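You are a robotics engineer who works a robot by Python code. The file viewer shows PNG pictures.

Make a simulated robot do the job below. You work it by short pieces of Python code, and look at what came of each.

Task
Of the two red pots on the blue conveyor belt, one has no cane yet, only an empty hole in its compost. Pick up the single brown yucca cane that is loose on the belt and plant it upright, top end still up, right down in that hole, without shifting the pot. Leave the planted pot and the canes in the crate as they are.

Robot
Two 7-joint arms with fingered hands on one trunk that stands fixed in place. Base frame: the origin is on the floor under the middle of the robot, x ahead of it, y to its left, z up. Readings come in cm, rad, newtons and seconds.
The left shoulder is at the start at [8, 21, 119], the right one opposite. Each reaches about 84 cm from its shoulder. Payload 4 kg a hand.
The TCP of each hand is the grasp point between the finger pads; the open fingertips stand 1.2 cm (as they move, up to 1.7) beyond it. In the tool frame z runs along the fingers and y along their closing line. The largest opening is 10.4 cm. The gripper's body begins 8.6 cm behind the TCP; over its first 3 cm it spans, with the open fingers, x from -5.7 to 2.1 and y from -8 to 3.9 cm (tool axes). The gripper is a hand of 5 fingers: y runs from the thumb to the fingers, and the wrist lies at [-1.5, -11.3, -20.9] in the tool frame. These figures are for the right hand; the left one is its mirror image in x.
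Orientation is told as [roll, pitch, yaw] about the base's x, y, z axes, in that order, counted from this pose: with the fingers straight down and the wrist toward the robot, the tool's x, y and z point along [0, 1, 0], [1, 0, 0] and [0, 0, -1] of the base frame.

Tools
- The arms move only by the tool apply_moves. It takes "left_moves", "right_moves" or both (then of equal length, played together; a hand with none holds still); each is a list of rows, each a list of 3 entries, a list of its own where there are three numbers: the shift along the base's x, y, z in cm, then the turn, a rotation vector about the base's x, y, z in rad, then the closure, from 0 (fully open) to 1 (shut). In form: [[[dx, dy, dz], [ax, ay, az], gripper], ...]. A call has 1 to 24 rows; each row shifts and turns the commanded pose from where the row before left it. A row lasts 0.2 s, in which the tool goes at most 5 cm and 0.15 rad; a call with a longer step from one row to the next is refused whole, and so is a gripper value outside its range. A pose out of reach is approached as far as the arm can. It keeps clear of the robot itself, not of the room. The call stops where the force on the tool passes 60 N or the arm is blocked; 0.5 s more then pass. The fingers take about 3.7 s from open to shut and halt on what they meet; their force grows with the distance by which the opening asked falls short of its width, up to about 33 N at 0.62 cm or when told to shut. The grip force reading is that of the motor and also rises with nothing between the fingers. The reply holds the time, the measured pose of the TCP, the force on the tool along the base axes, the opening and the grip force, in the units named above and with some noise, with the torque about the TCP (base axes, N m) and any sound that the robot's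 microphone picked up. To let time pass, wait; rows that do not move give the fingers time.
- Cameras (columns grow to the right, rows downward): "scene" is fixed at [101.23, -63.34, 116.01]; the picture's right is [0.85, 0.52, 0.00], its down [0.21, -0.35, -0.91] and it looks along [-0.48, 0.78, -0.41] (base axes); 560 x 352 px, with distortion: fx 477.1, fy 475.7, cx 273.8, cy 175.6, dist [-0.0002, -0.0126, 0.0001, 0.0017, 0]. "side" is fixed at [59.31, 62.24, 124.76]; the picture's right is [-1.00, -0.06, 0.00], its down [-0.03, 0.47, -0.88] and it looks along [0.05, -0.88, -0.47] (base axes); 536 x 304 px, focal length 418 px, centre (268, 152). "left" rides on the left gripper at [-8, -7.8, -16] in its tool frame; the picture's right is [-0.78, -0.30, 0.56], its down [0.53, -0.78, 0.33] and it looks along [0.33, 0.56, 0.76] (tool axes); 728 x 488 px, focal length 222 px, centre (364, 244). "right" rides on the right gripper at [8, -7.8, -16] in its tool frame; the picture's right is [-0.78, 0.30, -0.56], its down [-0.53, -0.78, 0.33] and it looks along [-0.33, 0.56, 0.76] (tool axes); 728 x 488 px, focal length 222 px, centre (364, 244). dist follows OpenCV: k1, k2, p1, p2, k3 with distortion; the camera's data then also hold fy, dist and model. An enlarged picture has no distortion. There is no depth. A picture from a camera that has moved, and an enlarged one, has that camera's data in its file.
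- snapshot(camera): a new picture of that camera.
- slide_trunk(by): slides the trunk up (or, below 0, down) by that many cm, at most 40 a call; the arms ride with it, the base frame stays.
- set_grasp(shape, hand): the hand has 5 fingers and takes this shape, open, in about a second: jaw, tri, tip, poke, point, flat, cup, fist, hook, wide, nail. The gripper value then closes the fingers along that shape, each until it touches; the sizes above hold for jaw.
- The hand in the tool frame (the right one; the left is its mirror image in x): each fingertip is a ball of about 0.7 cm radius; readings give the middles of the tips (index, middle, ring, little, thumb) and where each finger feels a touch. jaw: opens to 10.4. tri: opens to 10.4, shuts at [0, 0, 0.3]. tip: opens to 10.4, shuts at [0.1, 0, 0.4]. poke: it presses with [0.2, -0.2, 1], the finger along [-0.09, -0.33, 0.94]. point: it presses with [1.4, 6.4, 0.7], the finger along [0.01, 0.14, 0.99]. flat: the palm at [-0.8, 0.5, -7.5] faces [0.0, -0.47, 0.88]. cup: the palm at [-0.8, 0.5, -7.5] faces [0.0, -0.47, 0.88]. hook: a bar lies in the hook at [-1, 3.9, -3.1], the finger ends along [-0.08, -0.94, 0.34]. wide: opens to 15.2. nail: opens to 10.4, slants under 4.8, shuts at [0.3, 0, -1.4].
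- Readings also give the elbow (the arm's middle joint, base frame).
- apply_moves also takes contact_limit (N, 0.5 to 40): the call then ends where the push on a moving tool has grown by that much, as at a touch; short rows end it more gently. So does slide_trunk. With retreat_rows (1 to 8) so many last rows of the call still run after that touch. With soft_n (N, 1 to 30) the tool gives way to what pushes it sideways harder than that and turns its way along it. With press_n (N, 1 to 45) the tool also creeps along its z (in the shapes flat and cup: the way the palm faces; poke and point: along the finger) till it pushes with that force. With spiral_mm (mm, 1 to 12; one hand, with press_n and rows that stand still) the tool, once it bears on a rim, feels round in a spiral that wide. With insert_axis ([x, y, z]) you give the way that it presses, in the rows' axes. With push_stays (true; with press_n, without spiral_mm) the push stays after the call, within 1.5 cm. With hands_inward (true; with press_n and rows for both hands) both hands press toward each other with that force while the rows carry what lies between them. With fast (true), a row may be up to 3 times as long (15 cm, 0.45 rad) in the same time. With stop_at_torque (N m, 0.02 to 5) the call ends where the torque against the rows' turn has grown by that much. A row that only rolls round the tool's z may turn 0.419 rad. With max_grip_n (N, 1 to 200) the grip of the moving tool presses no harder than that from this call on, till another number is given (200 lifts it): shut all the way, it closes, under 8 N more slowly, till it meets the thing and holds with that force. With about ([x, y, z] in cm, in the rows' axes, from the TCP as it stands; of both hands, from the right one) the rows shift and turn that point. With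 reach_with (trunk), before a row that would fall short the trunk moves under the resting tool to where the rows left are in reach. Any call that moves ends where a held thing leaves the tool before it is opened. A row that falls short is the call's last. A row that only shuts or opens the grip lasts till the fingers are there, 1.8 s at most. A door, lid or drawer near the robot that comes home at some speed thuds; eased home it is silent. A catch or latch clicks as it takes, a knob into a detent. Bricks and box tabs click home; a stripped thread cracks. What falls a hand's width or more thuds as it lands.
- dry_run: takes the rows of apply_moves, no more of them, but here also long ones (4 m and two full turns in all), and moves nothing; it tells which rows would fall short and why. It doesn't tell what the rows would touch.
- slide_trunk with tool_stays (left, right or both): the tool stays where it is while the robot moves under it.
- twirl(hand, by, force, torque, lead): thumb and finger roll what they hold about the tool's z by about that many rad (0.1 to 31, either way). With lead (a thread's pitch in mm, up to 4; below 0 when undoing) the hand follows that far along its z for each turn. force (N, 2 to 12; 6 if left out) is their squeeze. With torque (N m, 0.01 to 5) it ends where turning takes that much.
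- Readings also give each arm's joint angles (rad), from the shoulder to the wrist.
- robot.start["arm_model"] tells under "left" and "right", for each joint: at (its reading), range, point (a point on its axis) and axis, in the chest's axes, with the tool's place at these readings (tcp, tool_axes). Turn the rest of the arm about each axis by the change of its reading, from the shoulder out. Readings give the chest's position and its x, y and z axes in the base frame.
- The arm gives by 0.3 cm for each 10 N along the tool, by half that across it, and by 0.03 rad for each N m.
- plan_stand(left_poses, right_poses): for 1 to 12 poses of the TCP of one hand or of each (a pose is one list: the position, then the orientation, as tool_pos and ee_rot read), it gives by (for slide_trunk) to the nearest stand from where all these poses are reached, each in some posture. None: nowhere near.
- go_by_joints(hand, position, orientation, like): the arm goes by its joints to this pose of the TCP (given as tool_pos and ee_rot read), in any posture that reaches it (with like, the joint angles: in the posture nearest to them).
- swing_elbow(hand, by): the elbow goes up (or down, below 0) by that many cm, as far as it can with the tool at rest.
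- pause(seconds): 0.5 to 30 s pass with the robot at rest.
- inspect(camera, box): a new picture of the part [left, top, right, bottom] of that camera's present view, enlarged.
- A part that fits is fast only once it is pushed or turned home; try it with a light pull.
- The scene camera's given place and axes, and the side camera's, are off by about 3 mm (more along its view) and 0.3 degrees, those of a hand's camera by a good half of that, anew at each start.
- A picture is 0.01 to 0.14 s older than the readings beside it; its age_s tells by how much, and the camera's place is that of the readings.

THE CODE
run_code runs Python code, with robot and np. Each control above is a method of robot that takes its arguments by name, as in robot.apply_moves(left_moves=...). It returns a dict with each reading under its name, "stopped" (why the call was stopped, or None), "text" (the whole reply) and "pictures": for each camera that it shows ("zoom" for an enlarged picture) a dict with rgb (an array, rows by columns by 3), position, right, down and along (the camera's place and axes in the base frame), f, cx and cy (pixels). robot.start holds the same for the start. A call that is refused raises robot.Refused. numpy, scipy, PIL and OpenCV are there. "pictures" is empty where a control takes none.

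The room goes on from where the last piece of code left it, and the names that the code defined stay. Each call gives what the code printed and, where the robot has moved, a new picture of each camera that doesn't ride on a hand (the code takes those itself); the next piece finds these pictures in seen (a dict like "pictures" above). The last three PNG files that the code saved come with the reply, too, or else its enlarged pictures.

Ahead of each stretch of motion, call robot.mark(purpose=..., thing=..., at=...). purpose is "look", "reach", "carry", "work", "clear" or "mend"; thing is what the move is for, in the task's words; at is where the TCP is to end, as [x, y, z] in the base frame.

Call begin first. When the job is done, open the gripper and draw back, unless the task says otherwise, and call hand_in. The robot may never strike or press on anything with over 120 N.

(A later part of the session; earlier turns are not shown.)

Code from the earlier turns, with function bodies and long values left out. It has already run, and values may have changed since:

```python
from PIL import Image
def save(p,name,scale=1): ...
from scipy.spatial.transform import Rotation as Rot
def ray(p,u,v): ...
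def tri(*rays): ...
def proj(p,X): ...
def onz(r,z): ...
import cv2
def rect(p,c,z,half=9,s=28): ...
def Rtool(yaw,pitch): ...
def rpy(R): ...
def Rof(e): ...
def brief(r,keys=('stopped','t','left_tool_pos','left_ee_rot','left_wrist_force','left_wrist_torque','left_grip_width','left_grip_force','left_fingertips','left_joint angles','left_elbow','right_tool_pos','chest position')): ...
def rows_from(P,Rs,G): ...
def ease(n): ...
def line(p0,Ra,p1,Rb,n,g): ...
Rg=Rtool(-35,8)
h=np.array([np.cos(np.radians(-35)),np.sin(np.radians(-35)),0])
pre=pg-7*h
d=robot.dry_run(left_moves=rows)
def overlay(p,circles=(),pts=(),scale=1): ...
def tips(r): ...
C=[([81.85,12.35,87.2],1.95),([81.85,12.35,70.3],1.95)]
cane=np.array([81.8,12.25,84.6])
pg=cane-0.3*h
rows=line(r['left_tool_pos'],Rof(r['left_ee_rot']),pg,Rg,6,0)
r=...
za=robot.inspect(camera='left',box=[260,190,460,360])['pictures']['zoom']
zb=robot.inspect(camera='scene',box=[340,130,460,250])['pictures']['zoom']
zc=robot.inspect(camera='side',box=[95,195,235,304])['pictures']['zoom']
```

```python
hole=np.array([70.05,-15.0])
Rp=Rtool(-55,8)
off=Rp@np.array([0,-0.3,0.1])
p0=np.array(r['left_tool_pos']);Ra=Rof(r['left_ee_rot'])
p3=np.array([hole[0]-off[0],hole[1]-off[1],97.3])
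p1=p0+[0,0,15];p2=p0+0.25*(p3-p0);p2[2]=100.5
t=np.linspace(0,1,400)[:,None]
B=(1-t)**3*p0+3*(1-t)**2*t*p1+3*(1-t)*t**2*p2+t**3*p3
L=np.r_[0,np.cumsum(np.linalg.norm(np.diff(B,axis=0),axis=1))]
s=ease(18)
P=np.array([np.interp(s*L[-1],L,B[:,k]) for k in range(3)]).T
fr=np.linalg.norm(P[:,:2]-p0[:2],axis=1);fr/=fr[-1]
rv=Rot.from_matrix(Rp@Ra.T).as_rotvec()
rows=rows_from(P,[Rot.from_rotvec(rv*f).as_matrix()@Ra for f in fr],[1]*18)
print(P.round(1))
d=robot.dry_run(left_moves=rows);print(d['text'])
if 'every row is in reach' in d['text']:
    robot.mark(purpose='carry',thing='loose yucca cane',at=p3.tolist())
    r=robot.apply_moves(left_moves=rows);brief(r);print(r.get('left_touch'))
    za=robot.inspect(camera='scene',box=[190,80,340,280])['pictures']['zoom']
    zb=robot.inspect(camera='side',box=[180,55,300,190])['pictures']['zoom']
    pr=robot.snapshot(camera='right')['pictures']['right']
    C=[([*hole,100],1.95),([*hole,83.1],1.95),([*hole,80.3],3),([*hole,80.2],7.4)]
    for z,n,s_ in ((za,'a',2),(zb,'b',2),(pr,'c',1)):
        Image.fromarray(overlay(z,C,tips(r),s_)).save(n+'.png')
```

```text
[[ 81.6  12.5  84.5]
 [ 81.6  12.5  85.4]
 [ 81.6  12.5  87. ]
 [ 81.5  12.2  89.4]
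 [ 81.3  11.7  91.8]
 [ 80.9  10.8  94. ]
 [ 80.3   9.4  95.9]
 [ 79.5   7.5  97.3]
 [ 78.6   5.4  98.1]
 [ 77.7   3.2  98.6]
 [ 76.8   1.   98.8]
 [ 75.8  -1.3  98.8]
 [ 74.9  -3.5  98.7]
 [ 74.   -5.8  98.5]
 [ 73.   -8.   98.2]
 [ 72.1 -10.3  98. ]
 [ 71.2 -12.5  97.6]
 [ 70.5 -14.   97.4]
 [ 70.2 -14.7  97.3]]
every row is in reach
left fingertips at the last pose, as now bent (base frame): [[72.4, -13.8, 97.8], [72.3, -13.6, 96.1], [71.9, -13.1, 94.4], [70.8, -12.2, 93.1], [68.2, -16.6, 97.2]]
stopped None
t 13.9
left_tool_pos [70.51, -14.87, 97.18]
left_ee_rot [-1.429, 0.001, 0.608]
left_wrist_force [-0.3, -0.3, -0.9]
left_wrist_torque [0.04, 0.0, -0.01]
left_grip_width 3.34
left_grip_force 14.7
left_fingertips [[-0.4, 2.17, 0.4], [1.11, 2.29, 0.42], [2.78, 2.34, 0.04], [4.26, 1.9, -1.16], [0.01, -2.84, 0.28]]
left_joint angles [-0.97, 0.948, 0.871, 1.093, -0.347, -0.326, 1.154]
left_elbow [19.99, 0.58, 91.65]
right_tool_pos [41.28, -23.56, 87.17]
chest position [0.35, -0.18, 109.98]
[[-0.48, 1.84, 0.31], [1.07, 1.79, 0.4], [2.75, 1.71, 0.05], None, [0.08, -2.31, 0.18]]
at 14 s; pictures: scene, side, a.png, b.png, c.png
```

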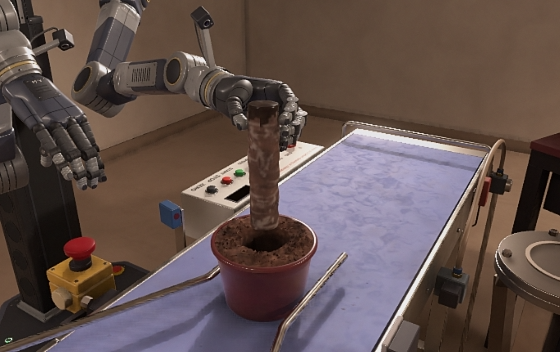

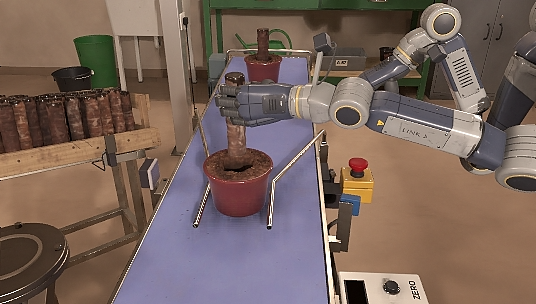

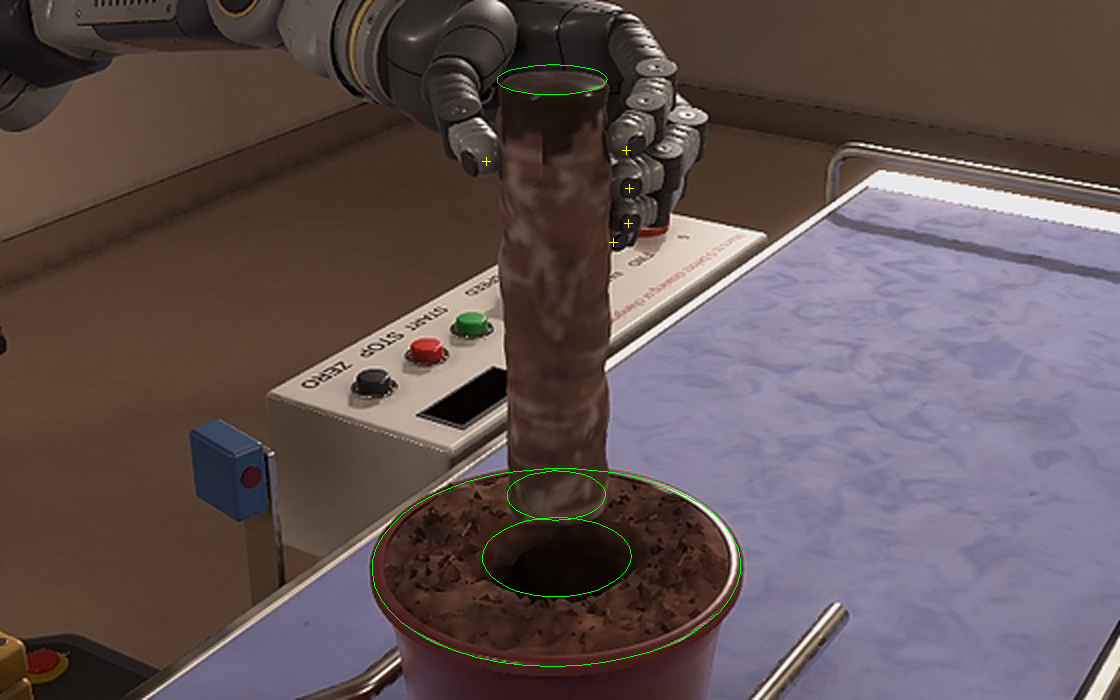

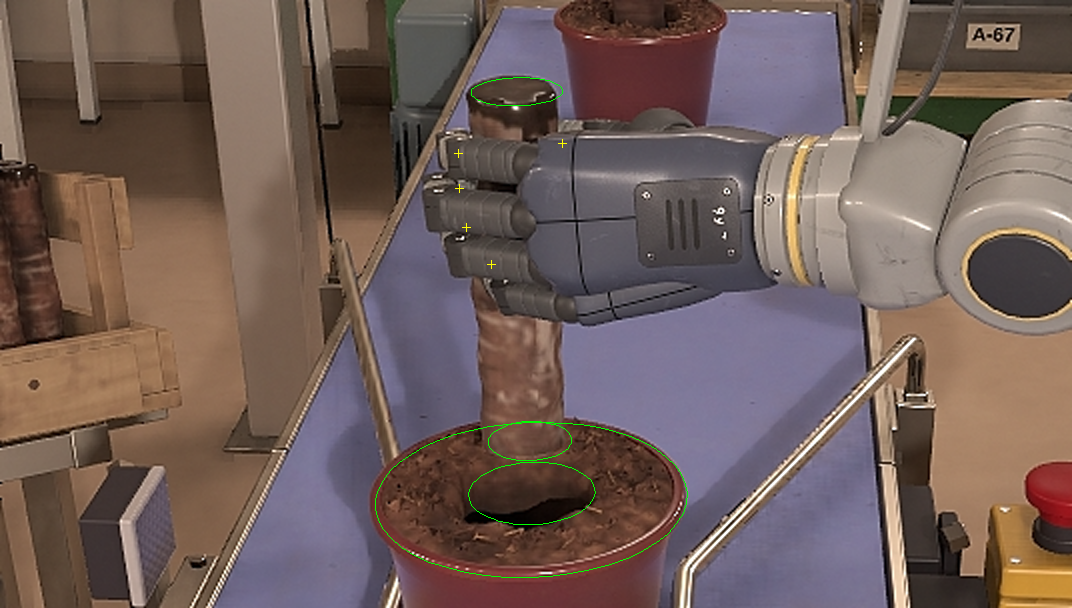

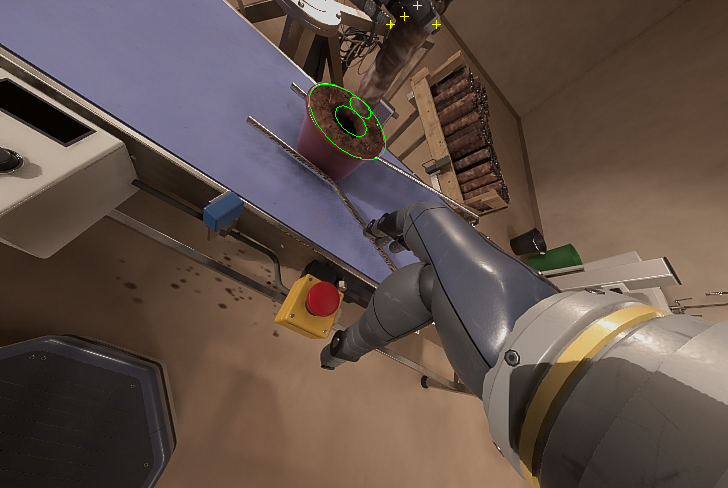

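```python
p0=np.array(r['left_tool_pos'])
robot.mark(purpose='carry',thing='loose yucca cane',at=(p0+[-0.2,0.2,-10]).tolist())
rows=[[[-0.1,0.1,-1],[0,0,0],1]]*2+[[[0,0,-0.5],[0,0,0],1]]*18
r=robot.apply_moves(left_moves=rows,contact_limit=4);print(r['text'])
za=robot.inspect(camera='scene',box=[190,130,340,325])['pictures']['zoom']
zb=robot.inspect(camera='side',box=[180,90,300,225])['pictures']['zoom']
dz=r['left_tool_pos'][2]-p0[2]
C=[([*hole,100+dz],1.95),([*hole,80.2],7.4)]
for z,n,s_ in ((za,'a',2),(zb,'b',2)):
    Image.fromarray(overlay(z,C,tips(r),s_)).save(n+'.png')
```

```text
t: 19.0
left_tool_pos: [70.12, -14.68, 87.06]
left_ee_rot: [-1.432, -0.002, 0.608]
left_wrist_force: [0.2, 0.2, -0.1]
left_wrist_torque: [0.02, 0.0, 0.0]
left_grip_width: 3.34
left_grip_force: 14.4
left_shape: jaw
left_fingertips: [[-0.58, 2.18, 0.48], [1.11, 2.29, 0.42], [2.78, 2.34, 0.04], [4.26, 1.9, -1.16], [0.01, -2.84, 0.28]]
left_touch: [[-0.48, 1.83, 0.31], [1.05, 1.75, 0.37], [2.73, 1.73, 0.11], -, [0.07, -2.25, 0.09]]
left_joint angles: [-0.911, 0.805, 0.833, 0.904, -0.234, -0.063, 1.157]
left_elbow: [19.37, 3.82, 88.39]
right_tool_pos: [41.27, -23.55, 87.16]
right_ee_rot: [0.001, 0.002, 0.001]
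right_wrist_force: [0.2, -0.5, -0.1]
right_wrist_torque: [0.01, -0.01, 0.0]
right_grip_width: 10.38
right_grip_force: 0.1
right_shape: jaw
right_fingertips: [[0.6, 5.71, 0.28], [-1.08, 5.91, 0.34], [-2.83, 5.91, -0.02], [-4.32, 5.72, -1.95], [0.0, -5.93, 0.18]]
right_joint angles: [0.166, 0.368, 0.012, 2.251, 0.112, -1.981, -0.099]
right_elbow: [16.87, -22.53, 81.3]
left joints allow a turn about the tool's z of: [1.222, -2.269]
trunk travel left (down, up): [-47.6, 36.4]
chest position: [0.32, -0.17, 109.98]
chest axes: [[1.0, 0.0, -0.0023], [0.0, 1.0, 0.001], [0.0023, -0.001, 1.0]]
stopped in row 20 (left hand): the force on the tool changed by as much as was asked; the commanded pose now lies on the row's line, as far along as the tool got
at 19 s; pictures: scene, side, a.png, b.png
```

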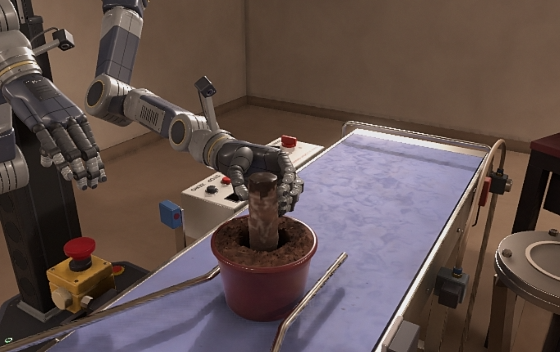

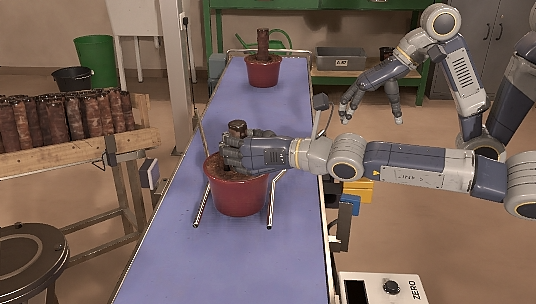

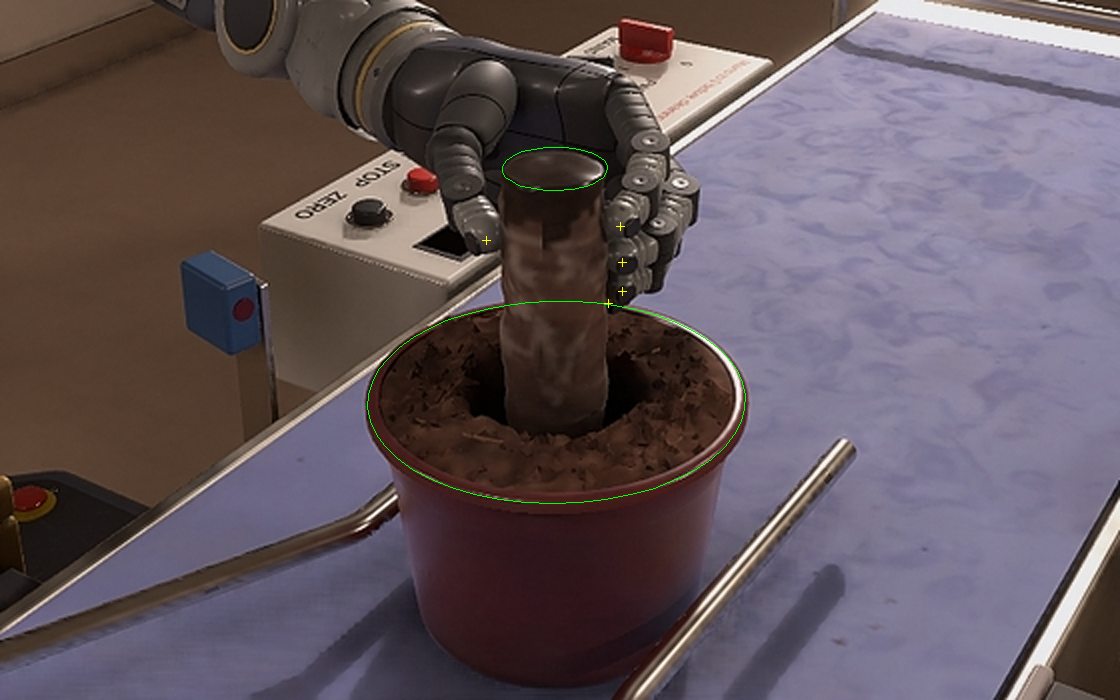

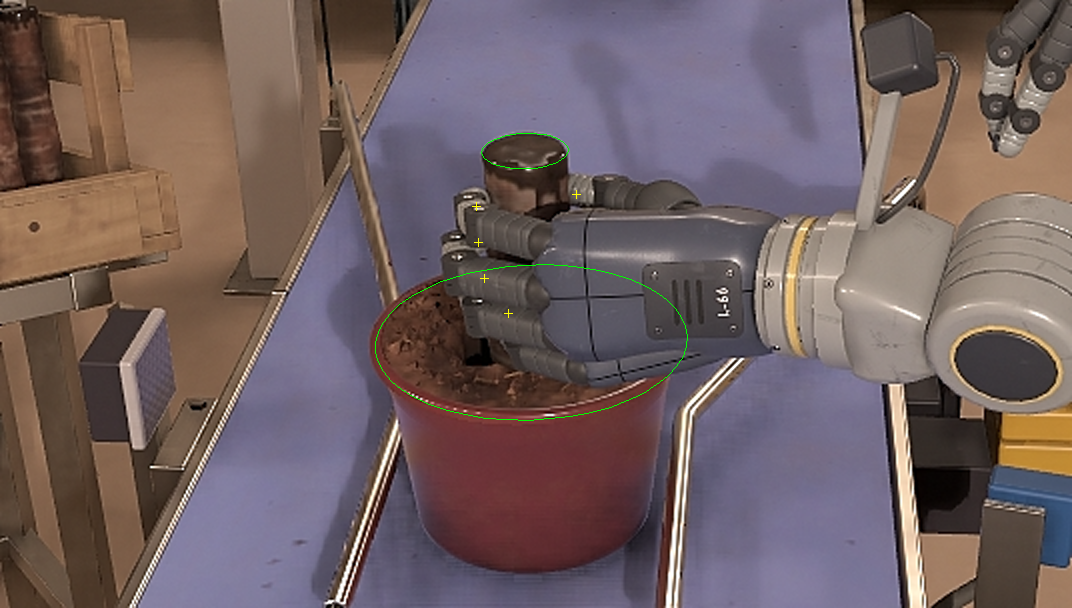

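```python
r=robot.pause(seconds=0.5);print(r['left_mean force'],r['left_tool_pos'],r['left_touch'])
za=robot.inspect(camera='right',box=[280,30,440,185])['pictures']['zoom'];save(za,'a.png')
```

```text
[0.43, -0.23, 0.28] [70.08, -14.66, 87.07] [[-0.44, 1.83, 0.33], [1.09, 1.8, 0.4], [2.78, 1.64, 0.05], None, [0.03, -2.35, 0.19]]
at 19 s; pictures: scene, side, a.png
```

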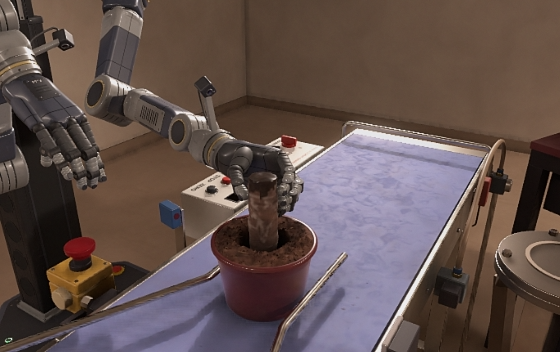

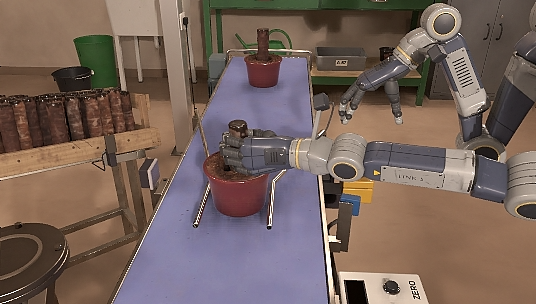

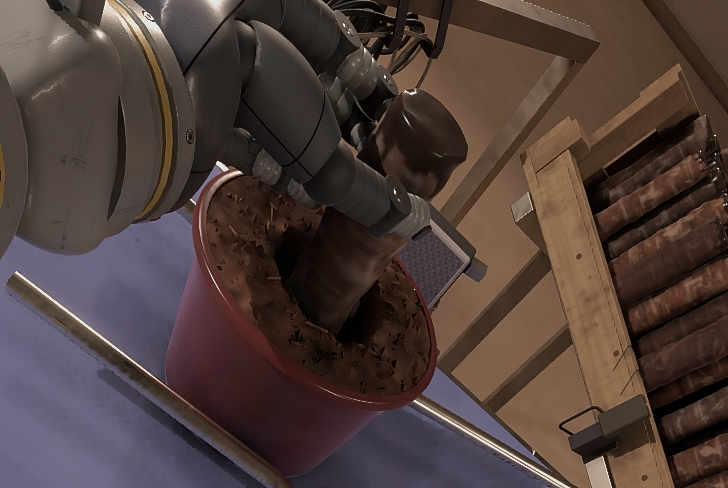

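```python
p0=np.array(r['left_tool_pos']);Ra=Rof(r['left_ee_rot'])
pe=p0-14*Rp[:,2]+[0,0,7]
rows=[[[0,0,0],[0,0,0],0.4]]+line(p0,Ra,pe,Ra,9,0)
d=robot.dry_run(left_moves=rows);print(d['text'])
if 'every row is in reach' in d['text']:
    robot.mark(purpose='clear',thing='planted yucca cane',at=pe.tolist())
    r=robot.apply_moves(left_moves=rows);print(r['text'])
za=robot.inspect(camera='scene',box=[190,150,340,325])['pictures']['zoom']
zb=robot.inspect(camera='side',box=[180,100,300,225])['pictures']['zoom']
zc=robot.inspect(camera='right',box=[280,30,440,185])['pictures']['zoom']
C=[([*hole,89.8],1.95),([*hole,80.2],1.95),([*hole,80.2],7.4)]
for z,n,s_ in ((za,'a',2),(zb,'b',2),(zc,'c',1)):
    Image.fromarray(overlay(z,C,(),s_)).save(n+'.png')
```

```text
every row is in reach
left fingertips at the last pose, as now bent (base frame): [[64.2, -2.3, 96.5], [64.1, -2.1, 94.8], [63.8, -1.6, 93.2], [62.6, -0.7, 91.9], [60.0, -5.1, 95.9]]
t: 23.0
left_tool_pos: [62.06, -3.19, 96.05]
left_ee_rot: [-1.432, 0.0, 0.608]
left_wrist_force: [-0.6, -1.1, 0.8]
left_wrist_torque: [-0.01, -0.01, -0.01]
left_grip_width: 10.33
left_grip_force: 0.1
left_shape: jaw
left_fingertips: [[-0.66, 5.44, 0.49], [1.02, 5.93, 0.41], [2.82, 5.98, 0.02], [4.3, 5.59, -1.89], [0.04, -5.87, 0.23]]
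left_joint angles: [-0.941, 0.49, 0.731, 1.665, 0.009, -0.588, 1.157]
left_elbow: [14.74, 9.76, 82.96]
right_tool_pos: [41.28, -23.52, 87.18]
right_ee_rot: [-0.001, 0.002, 0.001]
right_wrist_force: [0.0, 0.5, -0.1]
right_wrist_torque: [0.0, 0.03, 0.0]
right_grip_width: 10.38
right_grip_force: 0.1
right_shape: jaw
right_fingertips: [[0.6, 5.71, 0.28], [-1.08, 5.91, 0.34], [-2.83, 5.91, -0.02], [-4.32, 5.72, -1.95], [0.0, -5.93, 0.18]]
right_joint angles: [0.166, 0.37, 0.012, 2.251, 0.112, -1.981, -0.099]
right_elbow: [16.77, -22.48, 81.24]
left joints allow a turn about the tool's z of: [0.524, -3.491]
trunk travel left (down, up): [-47.6, 36.4]
chest position: [0.3, -0.13, 109.98]
chest axes: [[1.0, 0.0, -0.0022], [0.0, 1.0, 0.0006], [0.0022, -0.0006, 1.0]]
at 23 s; pictures: scene, side, a.png, b.png, c.png
```

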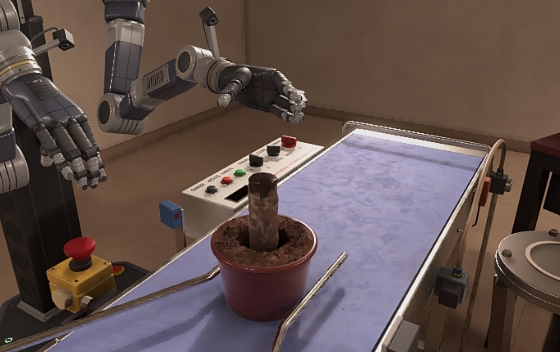

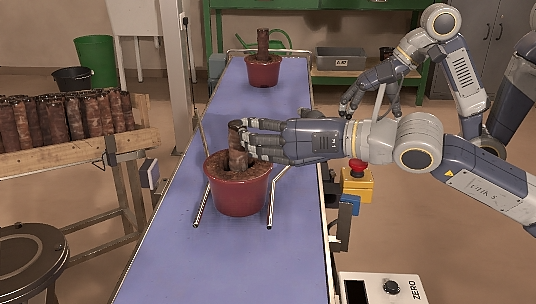

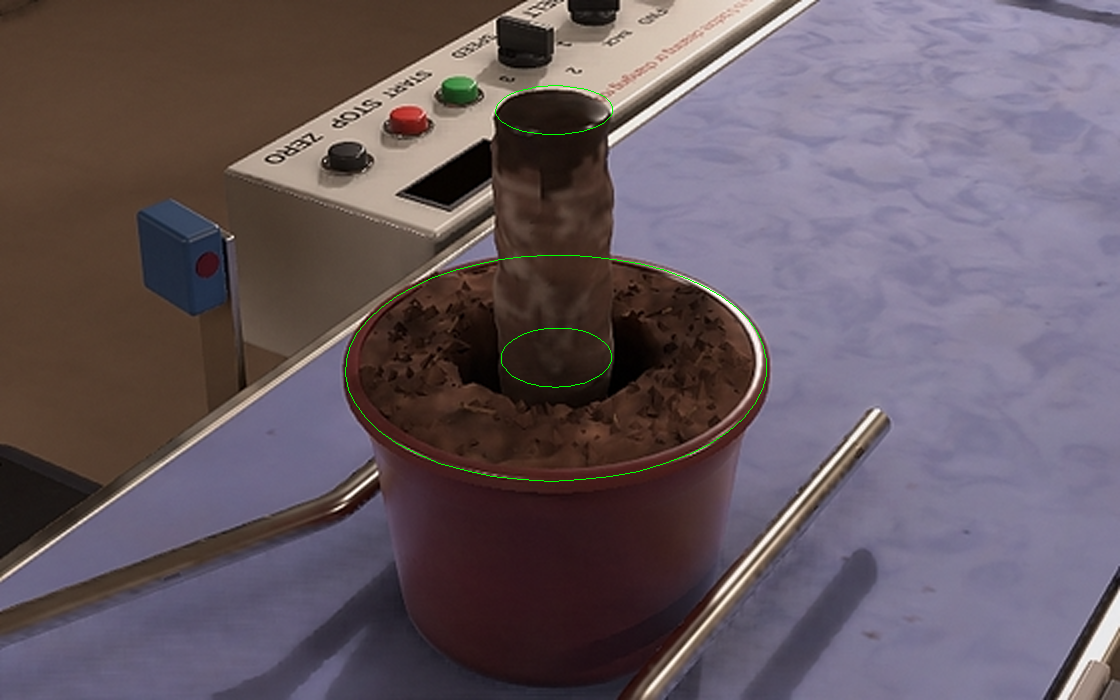

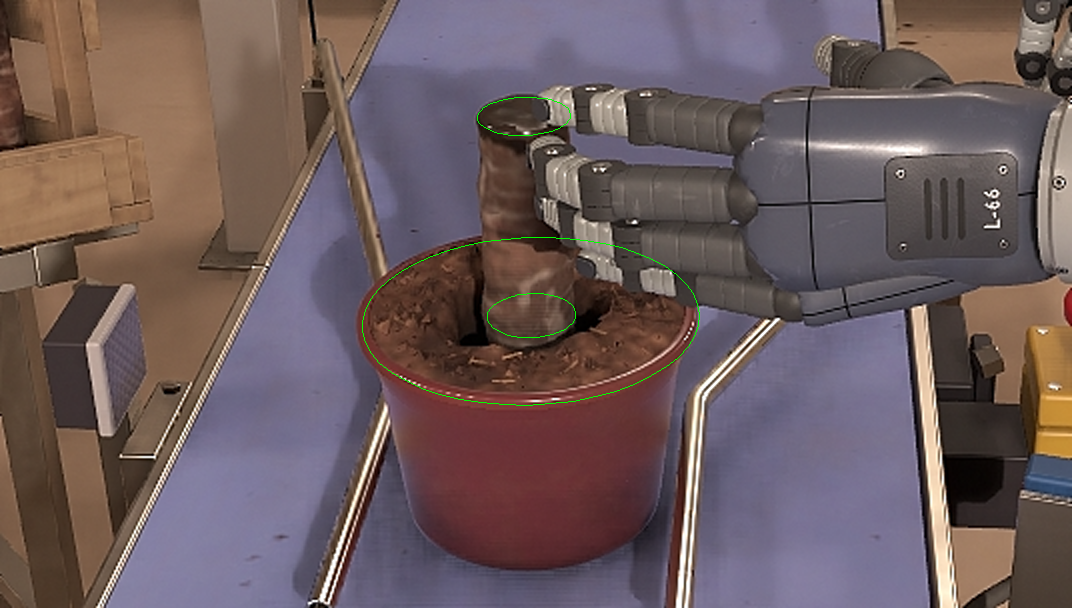

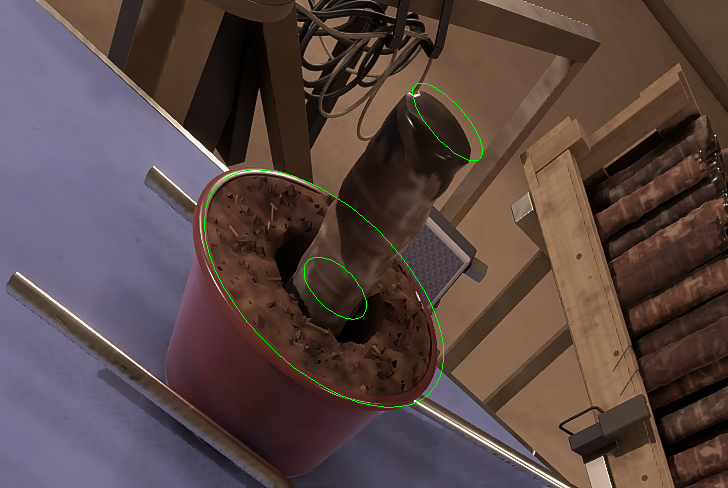

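Request:
hand_in()

```text
Handed in.
```

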